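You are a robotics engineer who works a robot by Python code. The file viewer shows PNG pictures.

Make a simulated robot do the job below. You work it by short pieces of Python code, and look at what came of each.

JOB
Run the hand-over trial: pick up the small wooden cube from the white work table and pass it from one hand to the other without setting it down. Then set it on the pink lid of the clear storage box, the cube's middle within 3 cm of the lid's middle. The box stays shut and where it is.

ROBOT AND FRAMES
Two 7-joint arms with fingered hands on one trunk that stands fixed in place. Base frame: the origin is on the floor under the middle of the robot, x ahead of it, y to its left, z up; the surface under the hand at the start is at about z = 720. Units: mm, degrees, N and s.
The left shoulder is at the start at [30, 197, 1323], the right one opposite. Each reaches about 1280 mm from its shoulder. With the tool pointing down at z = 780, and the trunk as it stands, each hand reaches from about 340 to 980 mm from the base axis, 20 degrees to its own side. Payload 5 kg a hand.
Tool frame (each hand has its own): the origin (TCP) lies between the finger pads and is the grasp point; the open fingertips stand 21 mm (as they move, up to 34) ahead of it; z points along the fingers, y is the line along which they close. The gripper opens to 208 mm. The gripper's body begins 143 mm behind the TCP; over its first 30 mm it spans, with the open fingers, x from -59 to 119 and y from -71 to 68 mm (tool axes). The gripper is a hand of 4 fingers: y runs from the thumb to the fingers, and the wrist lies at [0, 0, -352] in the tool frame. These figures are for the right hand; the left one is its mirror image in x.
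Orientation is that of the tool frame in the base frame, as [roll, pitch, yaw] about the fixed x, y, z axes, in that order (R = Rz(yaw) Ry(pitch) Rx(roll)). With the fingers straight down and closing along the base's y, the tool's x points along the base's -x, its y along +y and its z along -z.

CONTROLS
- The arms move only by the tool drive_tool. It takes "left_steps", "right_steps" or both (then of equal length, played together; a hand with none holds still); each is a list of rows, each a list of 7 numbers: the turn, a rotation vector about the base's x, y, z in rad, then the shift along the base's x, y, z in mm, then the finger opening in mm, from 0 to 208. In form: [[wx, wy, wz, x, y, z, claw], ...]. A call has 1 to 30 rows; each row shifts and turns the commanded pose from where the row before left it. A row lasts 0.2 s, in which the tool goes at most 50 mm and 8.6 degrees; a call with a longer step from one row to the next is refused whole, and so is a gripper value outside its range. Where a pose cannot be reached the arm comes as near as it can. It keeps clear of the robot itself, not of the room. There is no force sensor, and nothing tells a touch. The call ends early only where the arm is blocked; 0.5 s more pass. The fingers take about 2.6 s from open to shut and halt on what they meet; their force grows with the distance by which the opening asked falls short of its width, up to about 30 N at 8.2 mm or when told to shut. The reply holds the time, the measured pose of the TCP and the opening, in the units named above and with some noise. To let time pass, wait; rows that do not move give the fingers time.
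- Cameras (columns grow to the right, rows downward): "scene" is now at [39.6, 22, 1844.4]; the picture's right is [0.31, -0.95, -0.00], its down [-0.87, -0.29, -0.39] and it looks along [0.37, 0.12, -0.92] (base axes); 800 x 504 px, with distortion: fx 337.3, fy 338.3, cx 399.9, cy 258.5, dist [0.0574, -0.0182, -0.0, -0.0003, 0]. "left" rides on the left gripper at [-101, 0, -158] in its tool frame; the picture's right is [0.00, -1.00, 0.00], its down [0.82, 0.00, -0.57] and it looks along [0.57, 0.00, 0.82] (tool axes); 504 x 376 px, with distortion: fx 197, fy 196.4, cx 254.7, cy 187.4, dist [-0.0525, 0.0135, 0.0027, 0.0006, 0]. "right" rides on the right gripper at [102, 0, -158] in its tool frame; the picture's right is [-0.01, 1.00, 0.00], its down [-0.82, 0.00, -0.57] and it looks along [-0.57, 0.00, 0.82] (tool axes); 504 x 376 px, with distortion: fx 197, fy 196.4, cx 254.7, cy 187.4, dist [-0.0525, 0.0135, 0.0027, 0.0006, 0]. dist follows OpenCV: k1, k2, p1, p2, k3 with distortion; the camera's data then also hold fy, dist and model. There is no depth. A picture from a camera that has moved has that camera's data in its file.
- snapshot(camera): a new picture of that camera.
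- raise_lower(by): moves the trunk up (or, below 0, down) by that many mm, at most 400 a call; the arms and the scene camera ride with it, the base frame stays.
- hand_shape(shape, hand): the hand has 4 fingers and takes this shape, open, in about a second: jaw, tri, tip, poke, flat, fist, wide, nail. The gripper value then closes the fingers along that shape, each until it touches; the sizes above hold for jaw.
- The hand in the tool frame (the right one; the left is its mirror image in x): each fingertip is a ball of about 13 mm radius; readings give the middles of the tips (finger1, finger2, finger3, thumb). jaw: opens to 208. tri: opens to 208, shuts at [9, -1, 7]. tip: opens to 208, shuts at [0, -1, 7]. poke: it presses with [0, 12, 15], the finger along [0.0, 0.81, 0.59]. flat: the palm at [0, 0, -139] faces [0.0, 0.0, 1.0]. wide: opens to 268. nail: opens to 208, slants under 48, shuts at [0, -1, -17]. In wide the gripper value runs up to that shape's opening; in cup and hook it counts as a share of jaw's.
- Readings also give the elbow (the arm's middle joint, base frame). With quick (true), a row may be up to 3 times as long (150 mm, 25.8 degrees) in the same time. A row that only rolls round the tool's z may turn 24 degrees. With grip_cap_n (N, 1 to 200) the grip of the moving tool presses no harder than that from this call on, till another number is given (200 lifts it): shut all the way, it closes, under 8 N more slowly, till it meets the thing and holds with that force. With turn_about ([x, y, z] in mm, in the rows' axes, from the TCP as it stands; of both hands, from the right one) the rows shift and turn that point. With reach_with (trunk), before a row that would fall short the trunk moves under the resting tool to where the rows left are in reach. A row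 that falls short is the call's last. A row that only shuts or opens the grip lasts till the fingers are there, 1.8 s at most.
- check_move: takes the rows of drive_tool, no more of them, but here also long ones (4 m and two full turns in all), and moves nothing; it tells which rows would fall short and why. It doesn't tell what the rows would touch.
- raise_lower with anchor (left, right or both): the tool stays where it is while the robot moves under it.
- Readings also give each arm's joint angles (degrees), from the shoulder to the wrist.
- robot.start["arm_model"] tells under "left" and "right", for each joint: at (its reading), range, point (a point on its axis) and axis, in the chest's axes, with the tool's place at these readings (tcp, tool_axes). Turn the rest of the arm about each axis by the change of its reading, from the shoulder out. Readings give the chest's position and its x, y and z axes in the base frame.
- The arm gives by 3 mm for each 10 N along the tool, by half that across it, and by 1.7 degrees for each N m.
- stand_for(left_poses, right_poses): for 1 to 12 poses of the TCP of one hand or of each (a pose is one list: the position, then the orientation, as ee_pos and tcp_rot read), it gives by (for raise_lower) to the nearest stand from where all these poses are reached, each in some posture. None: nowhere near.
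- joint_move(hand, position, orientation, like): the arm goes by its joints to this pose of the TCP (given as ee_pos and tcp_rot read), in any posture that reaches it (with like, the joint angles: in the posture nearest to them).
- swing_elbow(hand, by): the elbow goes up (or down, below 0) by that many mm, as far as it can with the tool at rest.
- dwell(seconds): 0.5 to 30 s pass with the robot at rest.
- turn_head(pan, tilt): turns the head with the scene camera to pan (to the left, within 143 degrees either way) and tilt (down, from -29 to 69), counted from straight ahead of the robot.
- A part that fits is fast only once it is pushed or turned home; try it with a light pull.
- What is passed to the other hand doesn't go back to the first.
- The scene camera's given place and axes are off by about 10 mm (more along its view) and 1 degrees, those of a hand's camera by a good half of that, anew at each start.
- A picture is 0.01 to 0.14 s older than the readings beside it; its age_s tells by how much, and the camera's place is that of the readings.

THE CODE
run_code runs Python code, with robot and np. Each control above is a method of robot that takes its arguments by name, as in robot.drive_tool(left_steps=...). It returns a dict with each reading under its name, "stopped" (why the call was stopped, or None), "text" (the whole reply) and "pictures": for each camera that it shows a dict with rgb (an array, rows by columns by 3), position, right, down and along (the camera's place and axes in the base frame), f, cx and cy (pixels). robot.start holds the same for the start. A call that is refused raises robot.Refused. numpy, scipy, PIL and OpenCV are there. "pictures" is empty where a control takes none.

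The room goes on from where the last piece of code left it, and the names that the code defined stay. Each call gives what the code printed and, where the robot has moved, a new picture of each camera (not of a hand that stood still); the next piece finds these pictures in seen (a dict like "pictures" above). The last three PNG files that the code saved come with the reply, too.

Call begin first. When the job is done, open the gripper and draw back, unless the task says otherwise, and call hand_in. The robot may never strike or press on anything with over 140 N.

Request:
begin()

```text
The code runs in /workdir/runs/start0.
time: 0.0
left_ee_pos: [669.9, 499.5, 987.9]
left_tcp_rot: [-179.9, -0.1, -179.9]
left_finger_gap: 207.7
left_shape: jaw
left_fingertips: [[-37.2, 116.4, 8.4], [-0.6, 116.0, 8.5], [37.3, 117.0, 7.6], [0.0, -119.9, 5.3]]
left_joint angles: [13.0, 36.9, -14.9, 91.8, -13.3, 44.4, 74.5]
left_elbow: [339.1, 397.9, 1630.7]
right_ee_pos: [727.1, -195.7, 1022.5]
right_tcp_rot: [-179.9, -0.2, -179.9]
right_finger_gap: 207.6
right_shape: jaw
right_fingertips: [[36.9, 115.7, 10.2], [0.3, 115.9, 9.3], [-37.0, 117.1, 8.8], [-0.3, -118.6, 6.5]]
right_joint angles: [0.7, 41.2, 3.3, 93.7, -29.7, 49.7, -67.9]
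right_elbow: [376.6, -310.7, 1633.0]
trunk travel left (down, up): [-175.0, 315.0]
chest position: [5.2, 1.6, 1320.1]
chest axes: [[1.0, -0.0002, -0.0044], [0.0002, 1.0, -0.001], [0.0044, 0.001, 1.0]]
head pan, tilt: [18.2, 66.5]
at 0 s; pictures: scene, right, left
```

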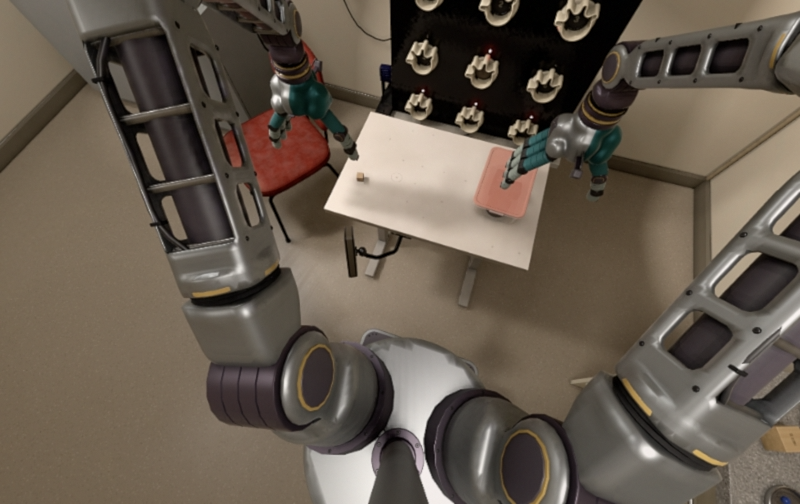

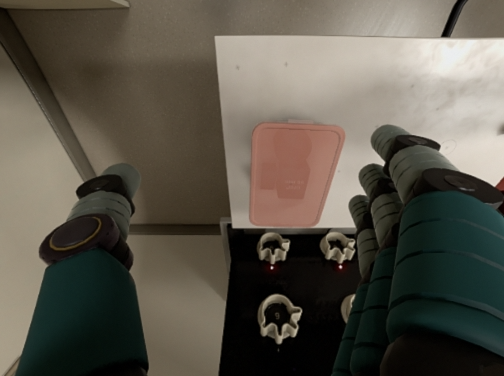

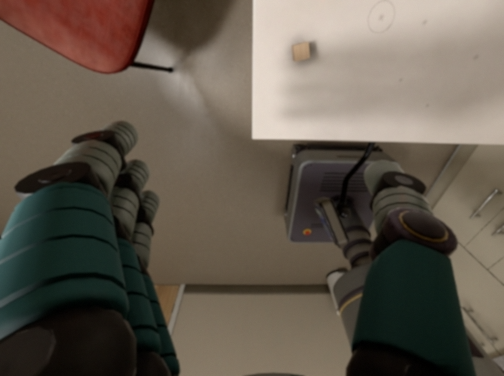

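```python
import cv2, json
from PIL import Image
s=robot.start
print(s.keys())
for k,v in s['pictures'].items():
    print(k,{a:(b if a!='rgb' else b.shape) for a,b in v.items()})
print(s['arm_model'])
print(s['text'])
P0=s['pictures']
def crop(p,box,name,sc=4):
    im=Image.fromarray(p['rgb']).crop(box)
    im=im.resize((int(im.width*sc),int(im.height*sc)),Image.BICUBIC); im.save(name)
crop(P0['scene'],(300,80,600,300),'a.png',4)
crop(P0['left'],(230,0,400,150),'b.png',6)
crop(P0['right'],(200,20,400,260),'c.png',4)
```

```text
dict_keys(['stopped', 'text', 'time', 'left_ee_pos', 'left_tcp_rot', 'left_finger_gap', 'left_shape', 'left_fingertips', 'left_joint angles', 'left_elbow', 'right_ee_pos', 'right_tcp_rot', 'right_finger_gap', 'right_shape', 'right_fingertips', 'right_joint angles', 'right_elbow', 'trunk travel left (down, up)', 'chest position', 'chest axes', 'head pan, tilt', 'pictures', 'arm_model'])
scene {'position': array([  39.6,   22. , 1844.4]), 'right': array([ 3.118e-01, -9.501e-01, -4.000e-04]), 'down': array([-0.8732, -0.2864, -0.3942]), 'along': array([ 0.3745,  0.1233, -0.919 ]), 'f': 337.3, 'cx': 399.9, 'cy': 258.5, 'fy': 338.3, 'dist': array([ 0.0574, -0.0182, -0.    , -0.0003,  0.    ]), 'model': 'radial', 'age_s': 0.02, 'rgb': (504, 800, 3)}
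right {'position': array([ 625.5, -196. , 1178.1]), 'right': array([ 0.0045,  1.    , -0.0015]), 'down': array([ 0.8206, -0.0028,  0.5715]), 'along': array([ 0.5715, -0.0038, -0.8206]), 'f': 197.0, 'cx': 254.7, 'cy': 187.4, 'fy': 196.4, 'dist': array([-0.0525,  0.0135,  0.0027,  0.0006,  0.    ]), 'model': 'radial', 'age_s': 0.035, 'rgb': (376, 504, 3)}
left {'position': array([ 771.8,  497.9, 1146.7]), 'right': array([ 0.0047, -1.    ,  0.0016]), 'down': array([-0.8205, -0.003 ,  0.5715]), 'along': array([-0.5715, -0.004 , -0.8206]), 'f': 197.0, 'cx': 254.7, 'cy': 187.4, 'fy': 196.4, 'dist': array([-0.0525,  0.0135,  0.0027,  0.0006,  0.    ]), 'model': 'radial', 'age_s': 0.046, 'rgb': (376, 504, 3)}
{'left': {'at': [13.04, 36.87, -14.87, 91.79, -13.29, 44.42, 74.47], 'range': [[-129.0, 129.0], [-84.0, 118.0], [-147.0, 147.0], [2.0, 147.0], [-164.0, 164.0], [-115.0, 115.0], [-172.0, 172.0]], 'point': [[24.9, 134.7, -165.2], [24.2, 195.6, 2.0], [107.7, 253.1, 103.6], [332.5, 396.0, 311.1], [454.5, 440.1, 240.6], [658.7, 496.5, 27.7], [659.2, 496.6, -42.3]], 'axis': [[-0.0041, 0.342, 0.9397], [-0.2242, 0.9155, -0.3341], [-0.5814, -0.4008, -0.708], [-0.4174, 0.8939, -0.1634], [-0.6799, -0.1879, 0.7088], [-0.2676, 0.9635, -0.0012], [-0.0078, -0.0009, 1.0]], 'slides': [False, False, False, False, False, False, False], 'tcp': [661.4, 496.8, -324.4], 'tool_axes': [[-1.0, 0.0001, -0.0078], [0.0001, 1.0, 0.0009], [0.0078, 0.0009, -1.0]]}, 'right': {'at': [0.72, 41.16, 3.28, 93.65, -29.72, 49.69, -67.91], 'range': [[-129.0, 129.0], [-84.0, 118.0], [-147.0, 147.0], [2.0, 147.0], [-164.0, 164.0], [-115.0, 115.0], [-172.0, 172.0]], 'point': [[24.9, -137.0, -165.5], [24.2, -198.2, 1.6], [118.2, -236.4, 103.1], [370.1, -314.0, 314.1], [500.9, -284.1, 252.3], [714.6, -197.9, 59.8], [715.2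, -197.8, -10.2]], 'axis': [[0.0041, 0.3438, -0.939], [0.011, 0.939, 0.3438], [0.6551, -0.2666, 0.707], [-0.0323, 0.925, 0.3787], [0.7116, 0.2873, -0.6411], [-0.376, 0.9266, -0.002], [0.0077, 0.0009, -1.0]], 'slides': [False, False, False, False, False, False, False], 'tcp': [717.4, -197.5, -292.4], 'tool_axes': [[-1.0, 0.0002, -0.0077], [0.0002, 1.0, 0.0009], [0.0077, 0.0009, -1.0]]}}
time: 0.0
left_ee_pos: [669.9, 499.5, 987.9]
left_tcp_rot: [-179.9, -0.1, -179.9]
left_finger_gap: 207.7
left_shape: jaw
left_fingertips: [[-37.2, 116.4, 8.4], [-0.6, 116.0, 8.5], [37.3, 117.0, 7.6], [0.0, -119.9, 5.3]]
left_joint angles: [13.0, 36.9, -14.9, 91.8, -13.3, 44.4, 74.5]
left_elbow: [339.1, 397.9, 1630.7]
right_ee_pos: [727.1, -195.7, 1022.5]
right_tcp_rot: [-179.9, -0.2, -179.9]
right_finger_gap: 207.6
right_shape: jaw
right_fingertips: [[36.9, 115.7, 10.2], [0.3, 115.9, 9.3], [-37.0, 117.1, 8.8], [-0.3, -118.6, 6.5]]
right_joint angles: [0.7, 41.2, 3.3, 93.7, -29.7, 49.7, -67.9]
right_elbow: [376.6, -310.7, 1633.0]
trunk travel left (down, up): [-175.0, 315.0]
chest position: [5.2, 1.6, 1320.1]
chest axes: [[1.0, -0.0002, -0.0044], [0.0002, 1.0, -0.001], [0.0044, 0.001, 1.0]]
head pan, tilt: [18.2, 66.5]
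at 0 s; pictures: a.png, b.png, c.png
```

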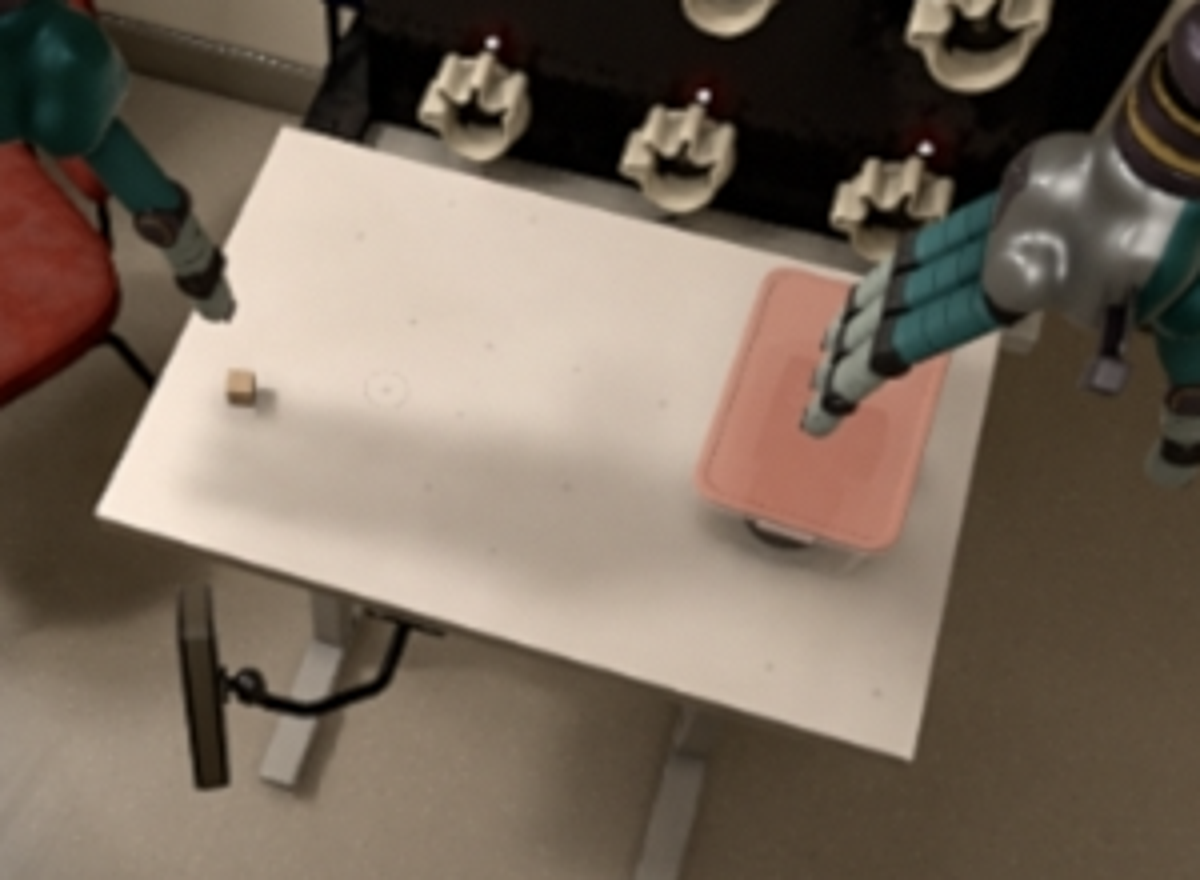

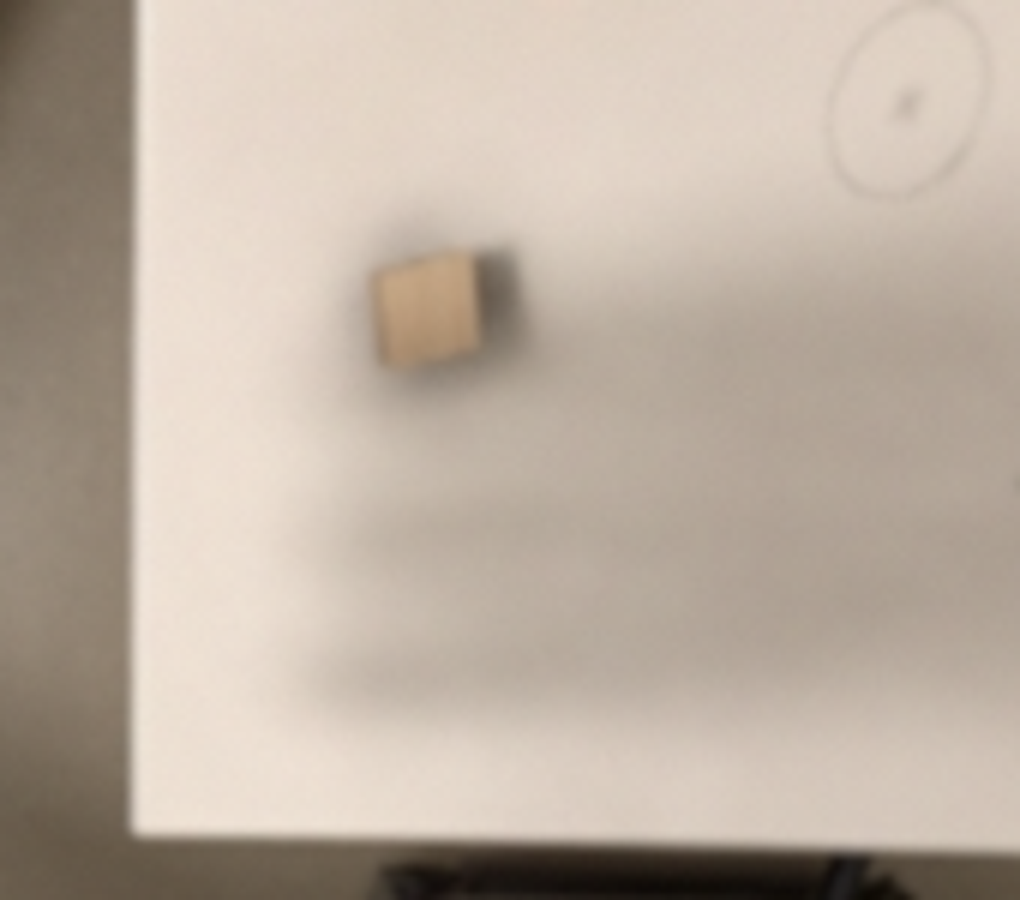

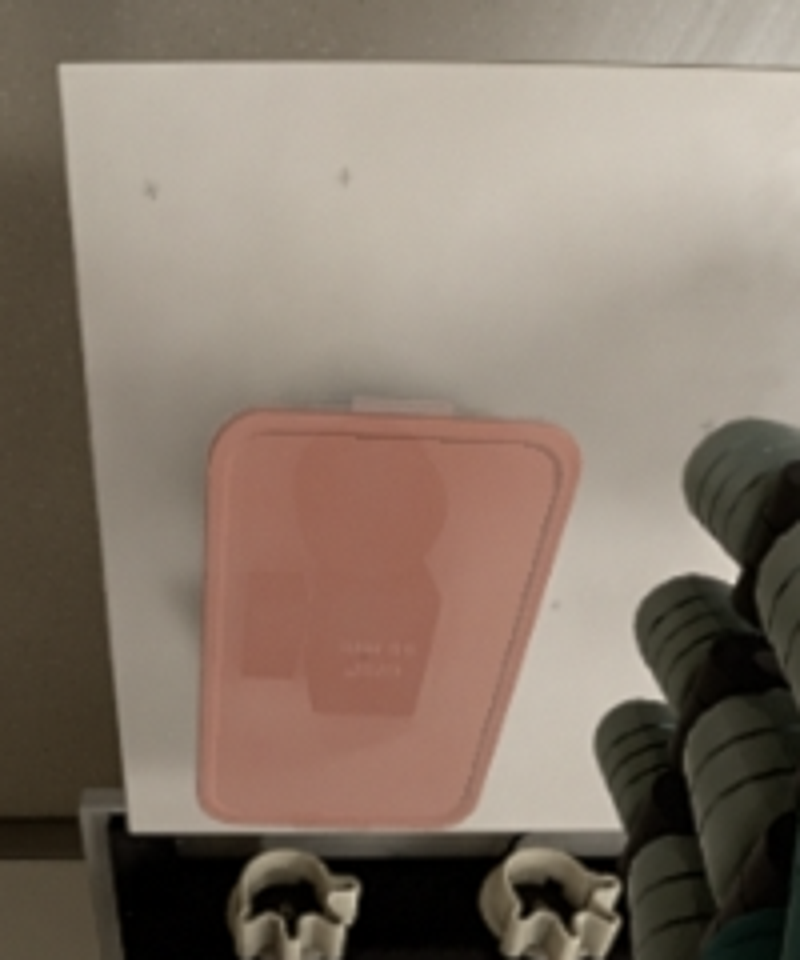

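```python
from scipy.spatial.transform import Rotation as Rot
def K(p): return np.array([[p['f'],0,p['cx']],[0,p.get('fy',p['f']),p['cy']],[0,0,1.]])
def Rc(p): return np.array([p['right'],p['down'],p['along']]).T
def ray(p,uv):
    n=cv2.undistortPoints(np.array([[uv]],float),K(p),np.array(p['dist'],float))[0,0]
    d=Rc(p)@np.array([n[0],n[1],1.]); return np.array(p['position'],float),d/np.linalg.norm(d)
def onz(p,uv,z):
    o,d=ray(p,uv); return o+d*(z-o[2])/d[2]
def proj(p,X):
    X=np.atleast_2d(np.array(X,float)); c=(X-p['position'])@Rc(p)
    return cv2.projectPoints(c,np.zeros(3),np.zeros(3),K(p),np.array(p['dist'],float))[0][:,0]
def tri(*obs):
    A=np.zeros((3,3));b=np.zeros(3);rs=[]
    for p,uv in obs:
        o,d=ray(p,uv);M=np.eye(3)-np.outer(d,d);A+=M;b+=M@o;rs.append((o,M))
    X=np.linalg.solve(A,b);return X,[float(np.linalg.norm(M@(X-o))) for o,M in rs]
np.set_printoptions(precision=1,suppress=True)
S,L,R=P0['scene'],P0['left'],P0['right']
print('cube',tri((S,(360.2,176.5)),(L,(301,51.5))))
print('tab NL',tri((S,(324.2,208.7)),(L,(252,139))))
print('tab NR',tri((S,(528.3,269.7)),(R,(215,36))))
for uv in [(324.2,208.7),(528.3,269.7),(370.5,111.7),(550,163)]: print(onz(S,uv,720))
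print(onz(L,(252,139),720),onz(R,(215,36),720),onz(R,(232,228),720))
print('lid NL',tri((S,(475.5,203)),(R,(343,128))))
print('lid NR',tri((S,(522,217)),(R,(254,124))))
print('lid FL',tri((S,(493,148)),(R,(318,224))))
for uv in [(292.3,45),(309,41.5),(310,58),(294,61)]: print(onz(L,uv,745))
```

```text
cube (array([773.6, 422.8, 748.2]), [5.034422819458036, 5.034422819457911])
tab NL (array([606. , 508.2, 721.8]), [6.332620700769655, 6.332620700769621])
tab NR (array([ 595.1, -270.9,  727.7]), [0.6704513031877805, 0.6704513031878807])
[604.8 515.1 720. ]
[ 598.9 -273.6  720. ]
[1123.5  514.3  720. ]
[1087.7 -275.3  720. ]
[608.5 502.6 720. ] [ 594.7 -271.5  720. ] [1108.8 -274.2  720. ]
lid NL (array([744.2, -29.7, 814.8]), [2.1685033746338087, 2.1685033746337723])
lid NR (array([ 735.4, -195.9,  819.7]), [2.824626254752395, 2.8246262547522565])
lid FL (array([997.6, -34.3, 817.4]), [3.6979834776357836, 3.6979834776356304])
[786.1 434.1 745. ]
[791.5 406.6 745. ]
[767.5 401.4 745. ]
[762.5 428.7 745. ]
at 0 s; pictures: none, as the robot has not moved
```

```python
ST=dict(robot.start)
def upd(r):
    global ST
    for k,v in r.items():
        if k not in('pictures','text'): ST[k]=v
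    if r.get('stopped'): print('STOPPED:',r['stopped'])
    return r
def pose(h): return np.array(ST[h+'_ee_pos'],float),Rot.from_euler('xyz',ST[h+'_tcp_rot'],degrees=True)
def show(h):
    print(h,ST[h+'_ee_pos'],ST[h+'_tcp_rot'],'gap',ST[h+'_finger_gap'],'tips',ST[h+'_fingertips'],'q',ST[h+'_joint angles'],'elb',ST[h+'_elbow'])
GRIP={'left':208,'right':208}
def rows(h,pos=None,rot=None,g=None,step=30,astep=6,n=None):
    p,r=pose(h)
    d=np.zeros(3) if pos is None else np.array(pos,float)-p
    w=np.zeros(3) if rot is None else (rot*r.inv()).as_rotvec()
    if n is None: n=max(1,int(np.ceil(max(np.linalg.norm(d)/step,np.degrees(np.linalg.norm(w))/astep))))
    g=GRIP[h] if g is None else g
    return [[*map(float,w/n),*map(float,d/n),float(g)] for i in range(n)]
def go(h,pos=None,rot=None,g=None,step=30,astep=6,**kw):
    rs=rows(h,pos,rot,g,step,astep)
    if g is not None: GRIP[h]=g
    for i in range(0,len(rs),30):
        r=upd(robot.drive_tool(**{h+'_steps':rs[i:i+30]},**kw))
        if r.get('stopped'): print(r['text']);break
    return r
def down(yaw): return Rot.from_euler('xyz',[180,0,180+yaw],degrees=True)
def snap(c):
    r=robot.snapshot(camera=c); upd(r); return r['pictures'][c]
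r=upd(robot.hand_shape(shape='tip',hand='left'));print(r['text'])
r=upd(robot.hand_shape(shape='tip',hand='right'))
r=go('left',[775,420,900],down(12),g=90)
print(r['text']); print(r['pictures'].keys())
```

```text
time: 0.9
left_ee_pos: [669.6, 499.7, 987.8]
left_tcp_rot: [-179.9, -0.1, -179.9]
left_finger_gap: 207.8
left_shape: tip
left_fingertips: [[-36.8, 162.8, -19.1], [-0.6, 116.0, 8.5], [36.4, 163.0, -19.0], [0.0, -119.9, 5.3]]
left_joint angles: [13.0, 36.9, -14.9, 91.8, -13.3, 44.5, 74.5]
left_elbow: [339.1, 397.9, 1630.7]
right_ee_pos: [726.9, -195.3, 1022.3]
right_tcp_rot: [-179.9, -0.2, -179.9]
right_finger_gap: 207.6
right_shape: jaw
right_fingertips: [[36.9, 115.7, 10.2], [0.3, 115.9, 9.3], [-37.0, 117.1, 8.8], [-0.3, -118.6, 6.5]]
right_joint angles: [0.6, 41.2, 3.2, 93.6, -29.7, 49.7, -67.8]
right_elbow: [376.6, -310.7, 1633.0]
trunk travel left (down, up): [-175.0, 315.0]
chest position: [5.2, 1.5, 1320.1]
chest axes: [[1.0, 0.0, -0.0044], [0.0, 1.0, -0.0009], [0.0044, 0.0009, 1.0]]
head pan, tilt: [18.2, 66.5]
time: 4.2
left_ee_pos: [774.1, 419.3, 902.8]
left_tcp_rot: [-180.0, 0.0, -168.4]
left_finger_gap: 89.2
left_shape: tip
left_fingertips: [[-36.5, 164.1, -19.2], [-0.4, 53.7, 8.5], [37.0, 163.2, -19.4], [0.4, -63.7, 5.8]]
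left_joint angles: [7.2, 53.0, -16.9, 77.3, -8.1, 45.0, 90.3]
left_elbow: [432.1, 341.5, 1536.2]
right_ee_pos: [727.2, -195.7, 1022.9]
right_tcp_rot: [-179.9, -0.2, -179.9]
right_finger_gap: 207.6
right_shape: tip
right_fingertips: [[37.5, 163.6, -19.0], [0.3, 115.9, 9.3], [-37.3, 164.3, -18.9], [0.0, -118.4, 6.2]]
right_joint angles: [0.7, 41.1, 3.3, 93.6, -29.7, 49.8, -67.9]
right_elbow: [376.6, -310.7, 1633.0]
left joints allow a turn about the tool's z of: [290.0, -120.0]
trunk travel left (down, up): [-175.0, 315.0]
chest position: [5.5, 1.1, 1320.2]
chest axes: [[1.0, -0.0001, -0.0046], [0.0001, 1.0, -0.0006], [0.0046, 0.0006, 1.0]]
head pan, tilt: [18.2, 66.5]
dict_keys([])
at 4 s; pictures: scene, left
```

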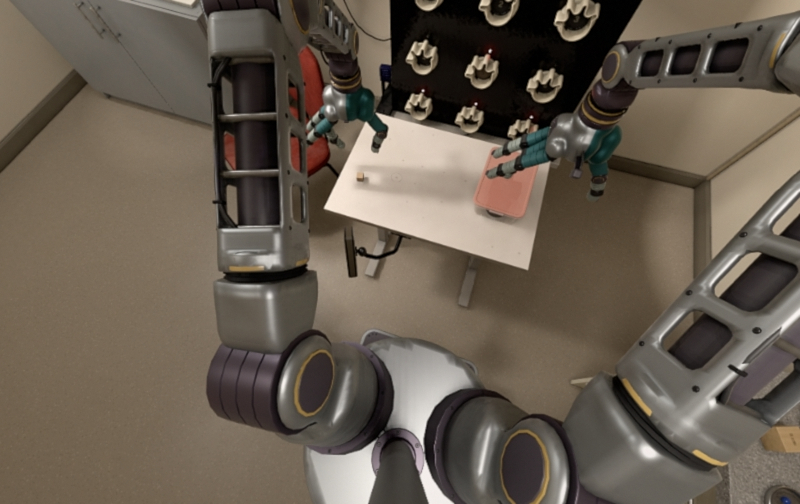

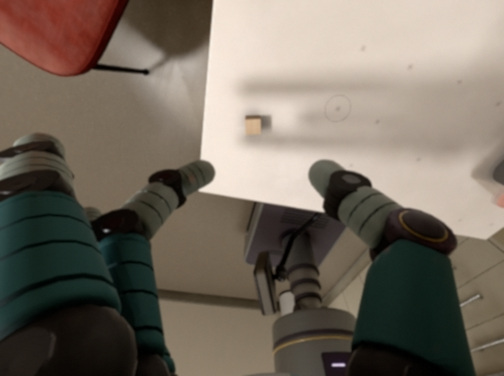

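```python
L1=snap('left');show('left')
go('left',[775,420,810],down(12),g=90,step=20)
upd(robot.dwell(seconds=0.5))
L2=snap('left');show('left')
crop(L1,(225,95,285,155),'a.png',14)
c=proj(L2,[775,420,735])[0];print(c)
crop(L2,(225,125,285,185),'b.png',14)
```

```text
left [774.1, 419.3, 902.8] [-180.0, 0.0, -168.4] gap 89.2 tips [[-36.5, 164.1, -19.2], [-0.4, 53.7, 8.5], [37.0, 163.2, -19.4], [0.4, -63.7, 5.8]] q [7.2, 53.0, -16.9, 77.3, -8.1, 45.0, 90.3] elb [432.1, 341.5, 1536.2]
left [774.9, 419.1, 810.1] [179.8, 0.1, -167.8] gap 90.4 tips [[-36.9, 160.8, -16.2], [0.4, 57.7, 7.8], [36.7, 160.6, -15.2], [0.5, -61.0, 6.0]] q [9.7, 60.9, -16.9, 74.1, -7.0, 39.6, 89.9] elb [461.3, 343.4, 1475.7]
[254.6 148.3]
at 6 s; pictures: scene, left, a.png, b.png
```

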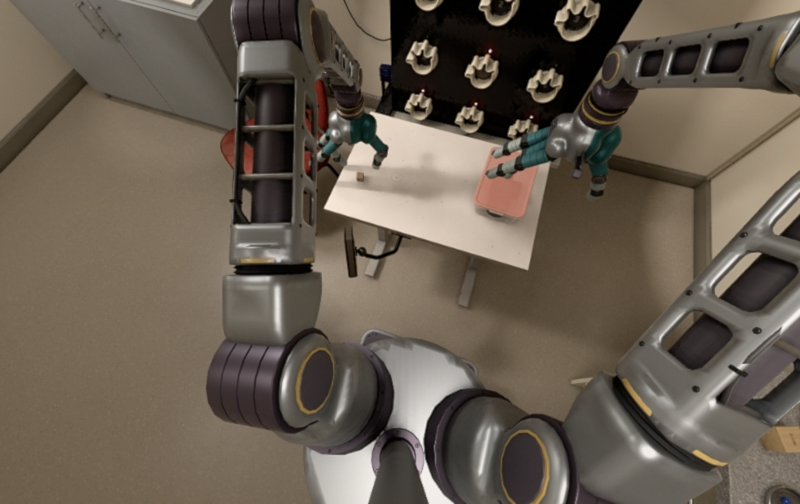

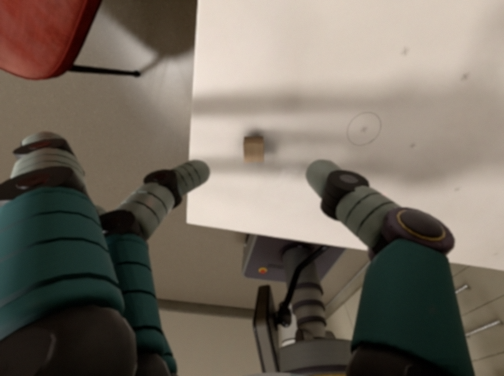

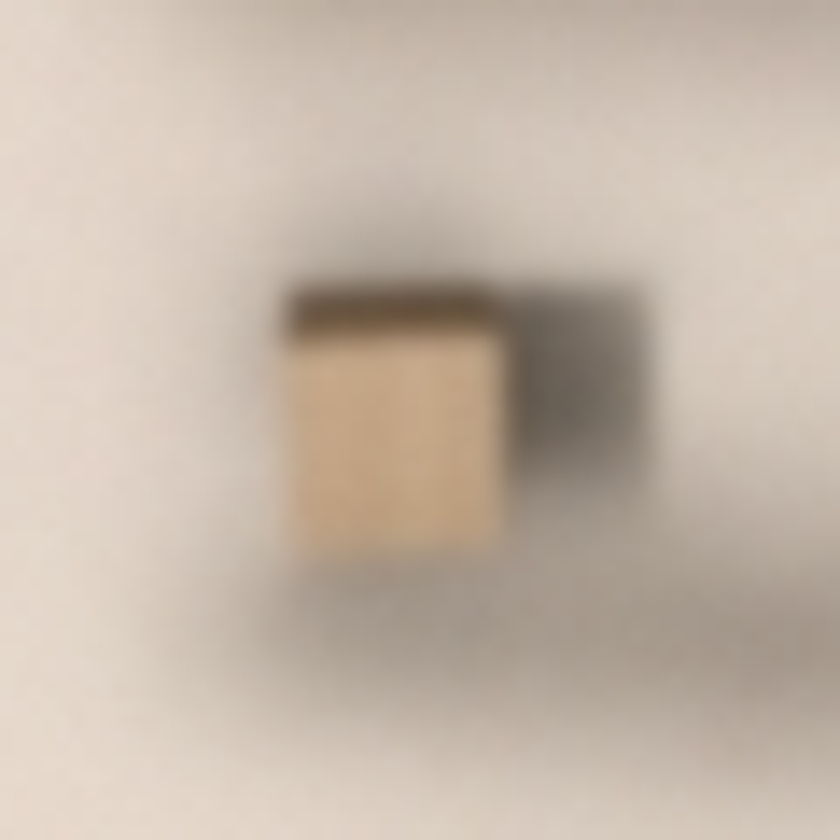

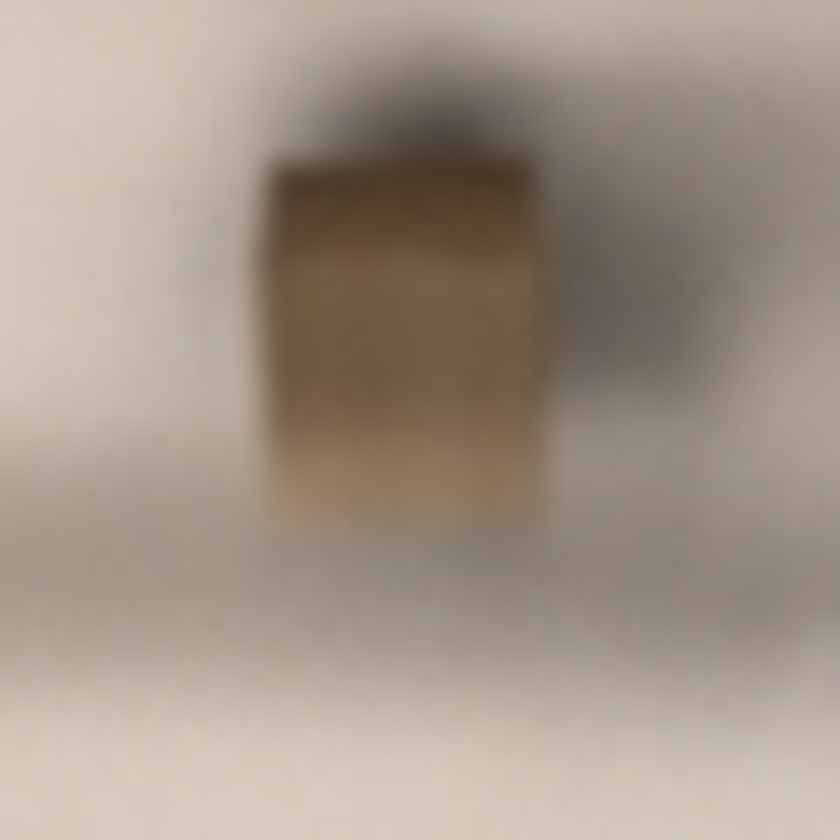

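```python
stL2=dict(ST)
print(robot.check_move(left_steps=rows('left',[775,420,815],down(-78),n=1))['text'])
go('left',[775,420,815],down(-78),astep=8)
upd(robot.dwell(seconds=0.5))
L3=snap('left');show('left');stL3=dict(ST)
go('left',[775,420,815],down(72),astep=8)
upd(robot.dwell(seconds=0.5))
L4=snap('left');show('left');stL4=dict(ST)
crop(L3,(225,125,285,185),'a.png',14)
crop(L4,(225,125,285,185),'b.png',14)
Image.fromarray(np.hstack([L3['rgb'],L4['rgb']])).resize((2016,752),Image.BICUBIC).save('c.png')
```

```text
every row is in reach
left fingertips at the last pose, as now bent (base frame): [[940.0, 417.0, 830.0], [832.0, 432.0, 806.0], [925.0, 490.0, 830.0], [715.0, 407.0, 809.0]]
left [774.7, 421.4, 813.2] [-179.6, -0.1, 102.3] gap 90.4 tips [[-36.9, 160.8, -16.2], [0.4, 57.7, 7.8], [36.7, 160.6, -15.2], [0.5, -61.0, 6.0]] q [21.5, 59.9, 3.5, 73.3, -32.0, 44.5, 15.0] elb [436.4, 415.4, 1462.3]
left [775.1, 418.4, 816.7] [179.6, 0.0, -108.3] gap 90.4 tips [[-36.9, 160.8, -16.2], [0.4, 57.7, 7.8], [36.7, 160.6, -15.2], [0.5, -61.0, 6.0]] q [2.7, 63.1, -29.3, 73.7, 9.9, 41.2, 138.8] elb [468.8, 297.7, 1479.0]
at 15 s; pictures: scene, left, a.png, b.png
```

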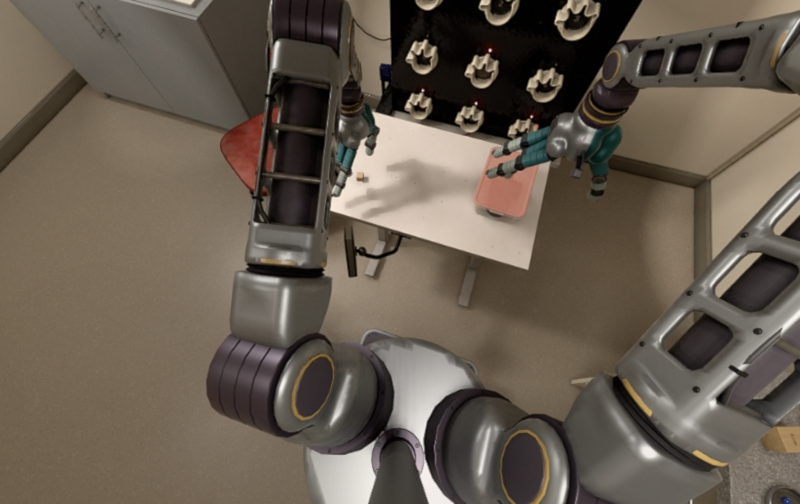

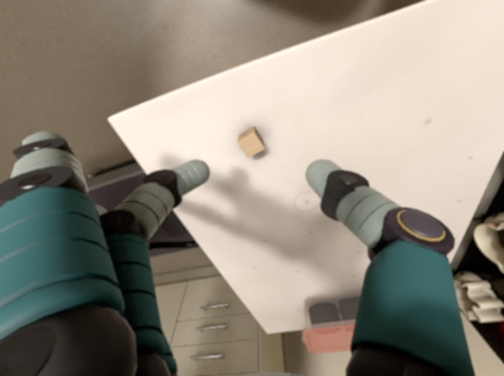

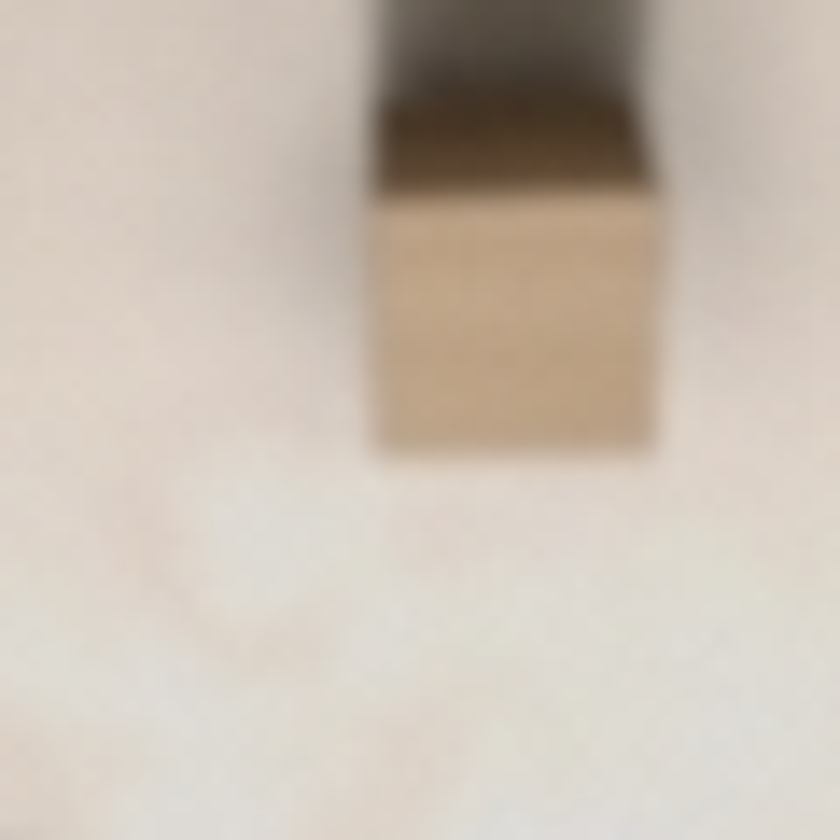

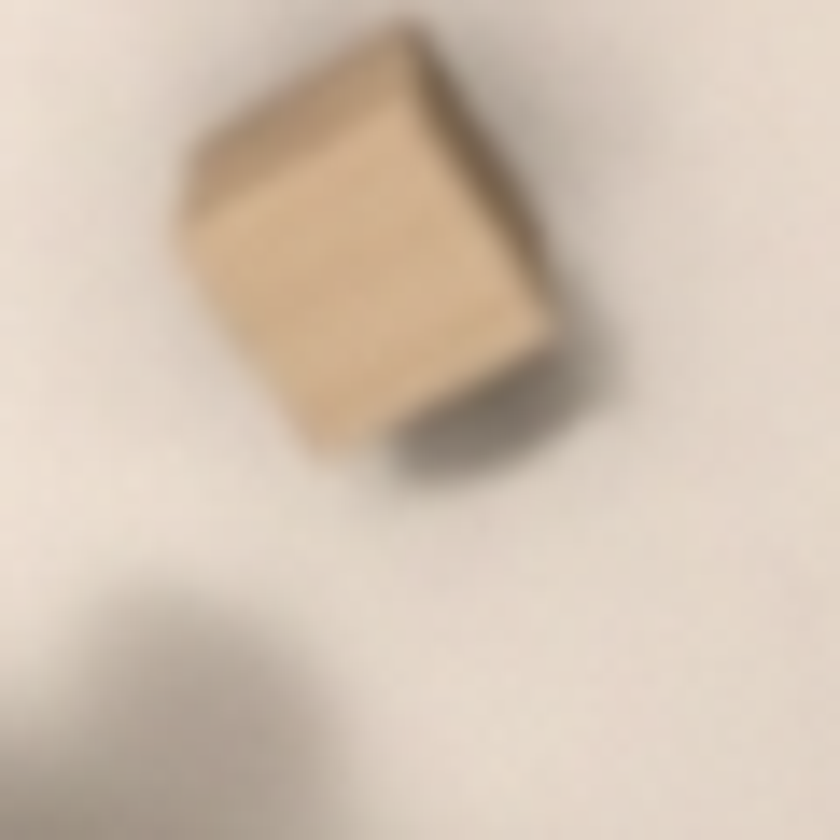

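View /workdir/runs/start0/c.png

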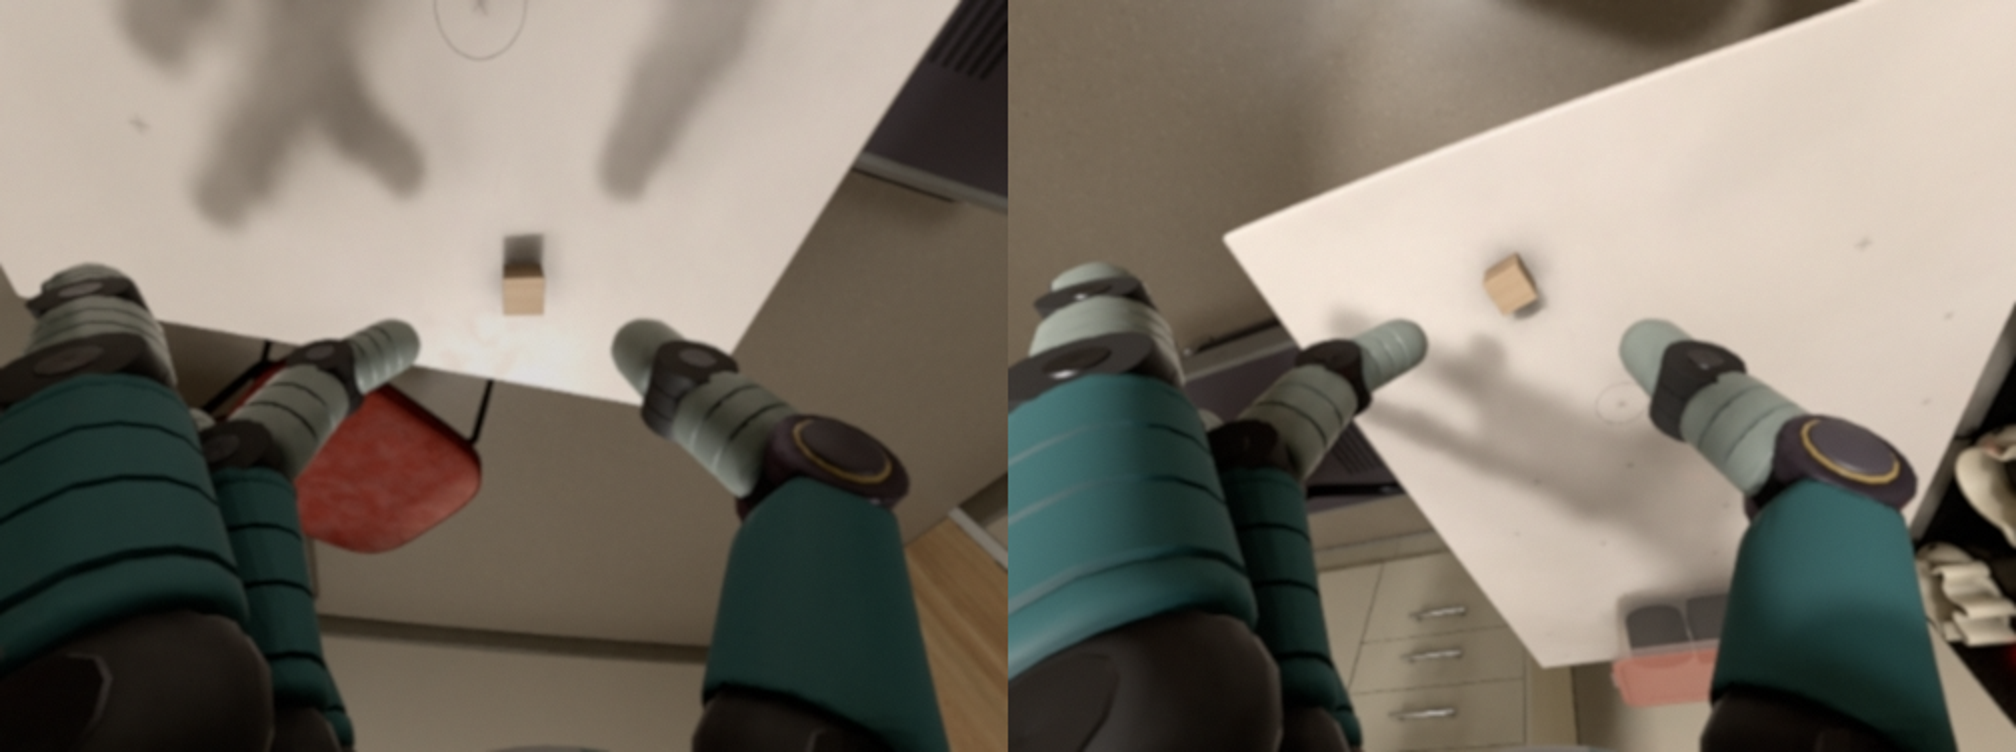

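```python
from scipy.optimize import least_squares
def cp(x0,y0,sc,u,v): return (x0+u/sc-0.5,y0+v/sc-0.5)
obs=[]
def add(p,x0,y0,sc,l):
    for c,u,v in l: obs.append((p,np.array(c),cp(x0,y0,sc,u,v)))
add(L,230,0,6,[((1,1,1),377,272),((1,-1,1),474,250),((-1,-1,1),481,347),((-1,1,1),387,368)])
add(L1,225,95,14,[((1,1,1),283,343),((1,-1,1),505,333),((-1,-1,1),503,550),((-1,1,1),292,557),((1,1,-1),287,288),((1,-1,-1),497,283)])
add(L2,225,125,14,[((1,1,1),258,255),((1,-1,1),548,252),((-1,-1,1),545,520),((-1,1,1),268,525),((1,1,-1),268,160),((1,-1,-1),535,155)])
add(L3,225,125,14,[((1,-1,1),370,198),((-1,-1,1),665,190),((-1,1,1),655,455),((1,1,1),373,457),((1,-1,-1),375,100),((-1,-1,-1),637,93)])
add(L4,225,125,14,[((1,1,1),410,95),((1,-1,1),562,335),((-1,-1,1),318,470),((-1,1,1),172,238),((1,1,-1),410,12),((-1,1,-1),192,152)])
def darkspot(p,uv,r=4):
    g=cv2.GaussianBlur(p['rgb'].astype(float).mean(2),(0,0),1.0)
    u,v=int(round(uv[0])),int(round(uv[1]));v0=max(v-r,0)
    w=g[v0:v+r+1,u-r:u+r+1];w=np.clip(np.median(w)-w-0.4*(np.median(w)-w.min()),0,None)
    yy,xx=np.mgrid[v0:v+r+1,u-r:u+r+1];return (float((xx*w).sum()/w.sum()),float((yy*w).sum()/w.sum()))
mk=[(p,darkspot(p,uv)) for p,uv in [(L,(381,16.7)),(L1,(337.5,108)),(L2,(364,128.5)),(L3,(240,2)),(L4,(307,201.5))]]
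print([m[1] for m in mk])
cn=[(L,(251.5,138.5)),(L2,(186.5,222)),(L4,(107,118))]
def corr(p,e):
    q=dict(p);Rm=Rc(p);q['position']=np.array(p['position'])+Rm@e[:3];Rn=Rm@Rot.from_rotvec(np.radians(e[3:6])).as_matrix()
    q['right'],q['down'],q['along']=Rn.T;return q
def t2b(st,h,v): return np.array(st[h+'_ee_pos'])+Rot.from_euler('xyz',st[h+'_tcp_rot'],degrees=True).apply(v)
def res(x):
    e=x[:6];c=x[6:9];Ry=Rot.from_euler('z',x[9],degrees=True);s=x[10];zt=c[2]-s/2
    o=[(proj(corr(p,e),c+Ry.apply(k*s/2))[0]-uv)/0.7 for p,k,uv in obs]
    o+=[(proj(corr(p,e),[x[11],x[12],zt])[0]-uv)/0.8 for p,uv in mk]
    o+=[(proj(corr(p,e),[x[13],x[14],zt])[0]-uv)/1.0 for p,uv in cn]
    o+=[e[:3]/4,e[3:]/0.6]
    return np.concatenate(o)
f=least_squares(res,[0]*6+[775,420,735,12,25,800,280,606,505])
print(f.x,np.sqrt(np.mean(f.fun**2)));print(np.sqrt(np.diag(np.linalg.inv(f.jac.T@f.jac))))
eL=f.x[:6];cube=f.x[6:9]
print(f.fun[:56].reshape(-1,2).T)
for t in stL4['left_fingertips']: print(proj(corr(L4,eL),t2b(stL4,'left',t)),proj(L4,t2b(stL4,'left',t)))
crop(L4,(170,140,350,210),'a.png',8)
```

```text
[(380.855912385681, 17.115465145384622), (337.3982842622167, 108.75639729130984), (363.5404265667044, 129.60452269727787), (239.8811339317892, 0.9588470062080728), (306.80461145692794, 202.0942416578034)]
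[ -0.6   3.6   1.7  -0.9  -0.1  -0.2 767.6 421.4 739.   13.5  24.6 819.
 290.2 600.9 505.1] 0.5290715965949201
[1.2 2.6 3.4 0.2 0.3 0.2 0.2 0.2 4.3 0.7 0.3 0.8 1.  1.8 1.4]
[[ 0.9 -0.9 -0.8  1.1 -0.3 -0.4  0.1 -0.   0.3 -0.  -0.6 -0.3 -0.2 -0.2
  -0.1  0.2 -0.4 -0.4 -0.3  0.1 -0.5  0.4  0.6  0.2  0.9 -0.   0.9  0.2]
 [-0.4 -0.6  0.3  0.4  0.8  1.2  0.7  0.5  0.2  0.1  1.1  0.9  0.1 -0.1
  -0.1  0.  -0.3 -0.  -0.2  0.1 -0.7 -0.4  0.4 -0.3 -0.8  0.6 -0.8 -1.2]]
[[ 57.4 145.6]] [[ 58.3 154. ]]
[[198.7 169.8]] [[198.1 176.7]]
[[ 99.4 212.3]] [[ 99.2 219.1]]
[[320.4 171.5]] [[318.6 177.9]]
at 15 s; pictures: a.png
```

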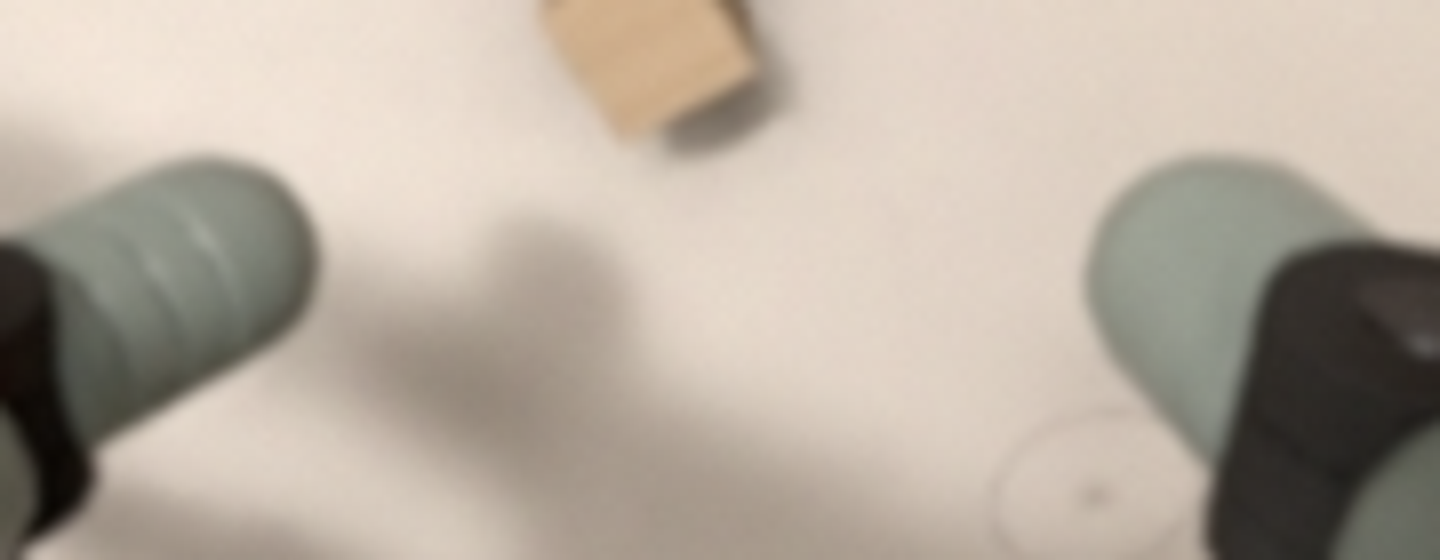

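```python
ft=[(t2b(stL4,'left',stL4['left_fingertips'][1]),cp(170,140,8,215,260)),(t2b(stL4,'left',stL4['left_fingertips'][3]),cp(170,140,8,1210,275))]
def res2(x): return np.concatenate([res(x)]+[(proj(corr(L4,x[:6]),X)[0]-uv)/0.9 for X,uv in ft])
f=least_squares(res2,f.x)
print(f.x,np.sqrt(np.mean(f.fun**2)),f.fun[-4:]);print(np.sqrt(np.diag(np.linalg.inv(f.jac.T@f.jac))))
eL=f.x[:6];cube=f.x[6:9]
def RM(z,y):
    z=np.array(z,float);z/=np.linalg.norm(z);y=np.array(y,float);y-=z*(y@z);y/=np.linalg.norm(y)
    return Rot.from_matrix(np.array([np.cross(y,z),y,z]).T)
def eul(r): return [float(a) for a in r.as_euler('xyz',degrees=True)]
for H in ([620,100,1080],[700,100,1080]):
  for h,z in (('left',[0,-1,0]),('right',[0,1,0])):
    for y in ([0,0,1],[0,0,-1],[1,0,0],[-1,0,0]):
        t=robot.check_move(**{h+'_steps':rows(h,H,RM(z,y),n=10)})['text']
        print(H,h,y,t.replace('\n',' | ')[:260])
```

```text
[ -0.1   1.2   5.   -0.9  -0.2  -0.2 767.5 421.3 734.8  13.5  24.6 818.9
 290.1 600.7 505.2] 0.5545600022816923 [ 1.2 -0.   0.6 -0.2]
[1.1 1.  1.4 0.2 0.3 0.2 0.2 0.2 1.3 0.7 0.3 0.8 0.8 1.6 1.4]
[620, 100, 1080] left [0, 0, 1] left hand would fall short: row 7, 8, 9, 10 (row 7: joint 6, 7 at its end (1 is at the shoulder); short by 42.0 mm and 13.0 degrees; another posture of the arm reaches the last pose; with reach_with the robot looks for a place from which the rows are in reach)
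[620, 100, 1080] left [0, 0, -1] every row is in reach | left fingertips at the last pose, as now bent (base frame): [[657.0, 116.0, 918.0], [620.0, 92.0, 1021.0], [583.0, 116.0, 918.0], [620.0, 94.0, 1140.0]]
[620, 100, 1080] left [1, 0, 0] every row is in reach | left fingertips at the last pose, as now bent (base frame): [[781.0, 116.0, 1116.0], [678.0, 92.0, 1079.0], [781.0, 116.0, 1042.0], [559.0, 94.0, 1079.0]]
[620, 100, 1080] left [-1, 0, 0] every row is in reach | left fingertips at the last pose, as now bent (base frame): [[459.0, 116.0, 1043.0], [562.0, 92.0, 1079.0], [459.0, 116.0, 1117.0], [681.0, 94.0, 1079.0]]
[620, 100, 1080] right [0, 0, 1] every row is in reach | right fingertips at the last pose, as now bent (base frame): [[581.0, 81.0, 1245.0], [618.0, 109.0, 1197.0], [655.0, 81.0, 1245.0], [618.0, 107.0, 962.0]]
[620, 100, 1080] right [0, 0, -1] every row is in reach | right fingertips at the last pose, as now bent (base frame): [[655.0, 81.0, 917.0], [618.0, 109.0, 965.0], [581.0, 81.0, 918.0], [618.0, 107.0, 1200.0]]
[620, 100, 1080] right [1, 0, 0] every row is in reach | right fingertips at the last pose, as now bent (base frame): [[782.0, 81.0, 1118.0], [734.0, 109.0, 1081.0], [782.0, 81.0, 1044.0], [499.0, 107.0, 1082.0]]
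[620, 100, 1080] right [-1, 0, 0] every row is in reach | right fingertips at the last pose, as now bent (base frame): [[454.0, 81.0, 1045.0], [502.0, 109.0, 1082.0], [454.0, 81.0, 1119.0], [737.0, 107.0, 1081.0]]
[700, 100, 1080] left [0, 0, 1] left hand would fall short: row 5, 6, 7, 8, 9, 10 (row 5: joint 6, 7 at its end (1 is at the shoulder); short by 6.0 mm and 2.0 degrees; another posture of the arm reaches the last pose; with reach_with the robot looks for a place from which the rows are in re
[700, 100, 1080] left [0, 0, -1] every row is in reach | left fingertips at the last pose, as now bent (base frame): [[737.0, 116.0, 918.0], [700.0, 92.0, 1021.0], [663.0, 116.0, 918.0], [700.0, 94.0, 1140.0]]
[700, 100, 1080] left [1, 0, 0] every row is in reach | left fingertips at the last pose, as now bent (base frame): [[861.0, 116.0, 1116.0], [758.0, 92.0, 1079.0], [861.0, 116.0, 1042.0], [639.0, 94.0, 1079.0]]
[700, 100, 1080] left [-1, 0, 0] every row is in reach | left fingertips at the last pose, as now bent (base frame): [[539.0, 116.0, 1043.0], [642.0, 92.0, 1079.0], [539.0, 116.0, 1117.0], [761.0, 94.0, 1079.0]]
[700, 100, 1080] right [0, 0, 1] every row is in reach | right fingertips at the last pose, as now bent (base frame): [[661.0, 81.0, 1245.0], [698.0, 109.0, 1197.0], [735.0, 81.0, 1245.0], [698.0, 107.0, 962.0]]
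[700, 100, 1080] right [0, 0, -1] right hand would fall short: row 4, 5, 6, 7, 8 (row 4: joint 6 at its end (1 is at the shoulder); short by 5.0 mm and 3.0 degrees; another posture of the arm reaches the last pose; with reach_with the robot looks for a place from which the rows are in reach) |
[700, 100, 1080] right [1, 0, 0] every row is in reach | right fingertips at the last pose, as now bent (base frame): [[862.0, 81.0, 1118.0], [814.0, 109.0, 1081.0], [862.0, 81.0, 1044.0], [579.0, 107.0, 1082.0]]
[700, 100, 1080] right [-1, 0, 0] every row is in reach | right fingertips at the last pose, as now bent (base frame): [[534.0, 81.0, 1045.0], [582.0, 109.0, 1082.0], [534.0, 81.0, 1119.0], [817.0, 107.0, 1081.0]]
at 15 s; pictures: scene
```

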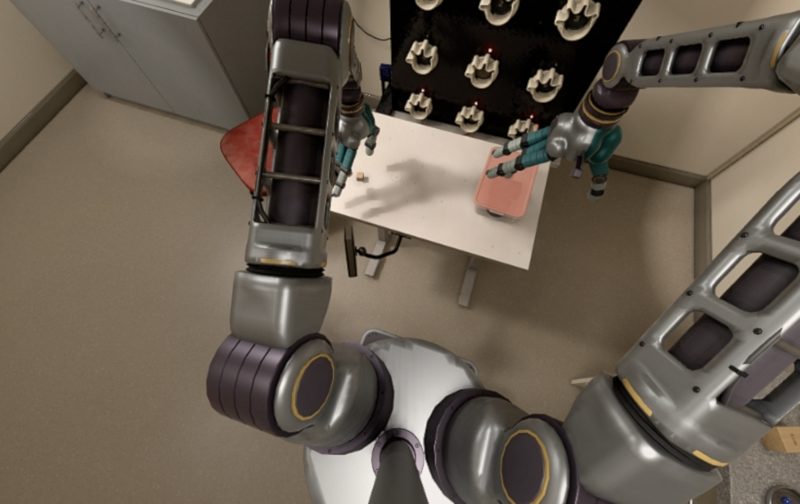

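```python
def settle(h,pos,rot,**kw):
    go(h,pos,rot,**kw); upd(robot.dwell(seconds=0.5))
RV=[]
for pos,yaw in [([840,-115,930],0),([850,-115,930],-70),([850,-115,930],50)]:
    settle('right',pos,down(yaw),g=90,astep=8)
    RV.append((snap('right'),dict(ST)));show('right')
for i,(p,s) in enumerate(RV): crop(p,(0,0,504,376),'abc'[i]+'.png',3)
```

```text
right [839.8, -115.9, 931.8] [179.7, 0.0, 179.8] gap 89.5 tips [[37.1, 164.0, -19.5], [-0.7, 56.4, 8.3], [-37.0, 163.9, -20.3], [-0.2, -60.9, 5.4]] q [-2.2, 60.9, 4.0, 69.2, -29.0, 54.7, -67.8] elb [468.7, -243.5, 1514.0]
right [849.3, -114.4, 929.6] [-179.7, 0.2, 110.2] gap 89.5 tips [[37.1, 164.0, -19.5], [-0.7, 56.4, 8.3], [-37.0, 163.9, -20.3], [-0.4, -60.0, 6.3]] q [-10.1, 63.0, -10.4, 66.2, -13.6, 53.8, -6.7] elb [470.5, -191.3, 1515.2]
right [847.7, -114.7, 929.9] [179.8, -0.3, -130.4] gap 89.5 tips [[37.1, 164.0, -19.5], [-0.7, 56.4, 8.3], [-37.0, 163.9, -20.3], [-0.4, -60.0, 6.3]] q [2.4, 63.2, 13.4, 66.2, -38.2, 59.1, -113.3] elb [477.3, -266.2, 1484.6]
at 25 s; pictures: scene, right, a.png, b.png, c.png
```

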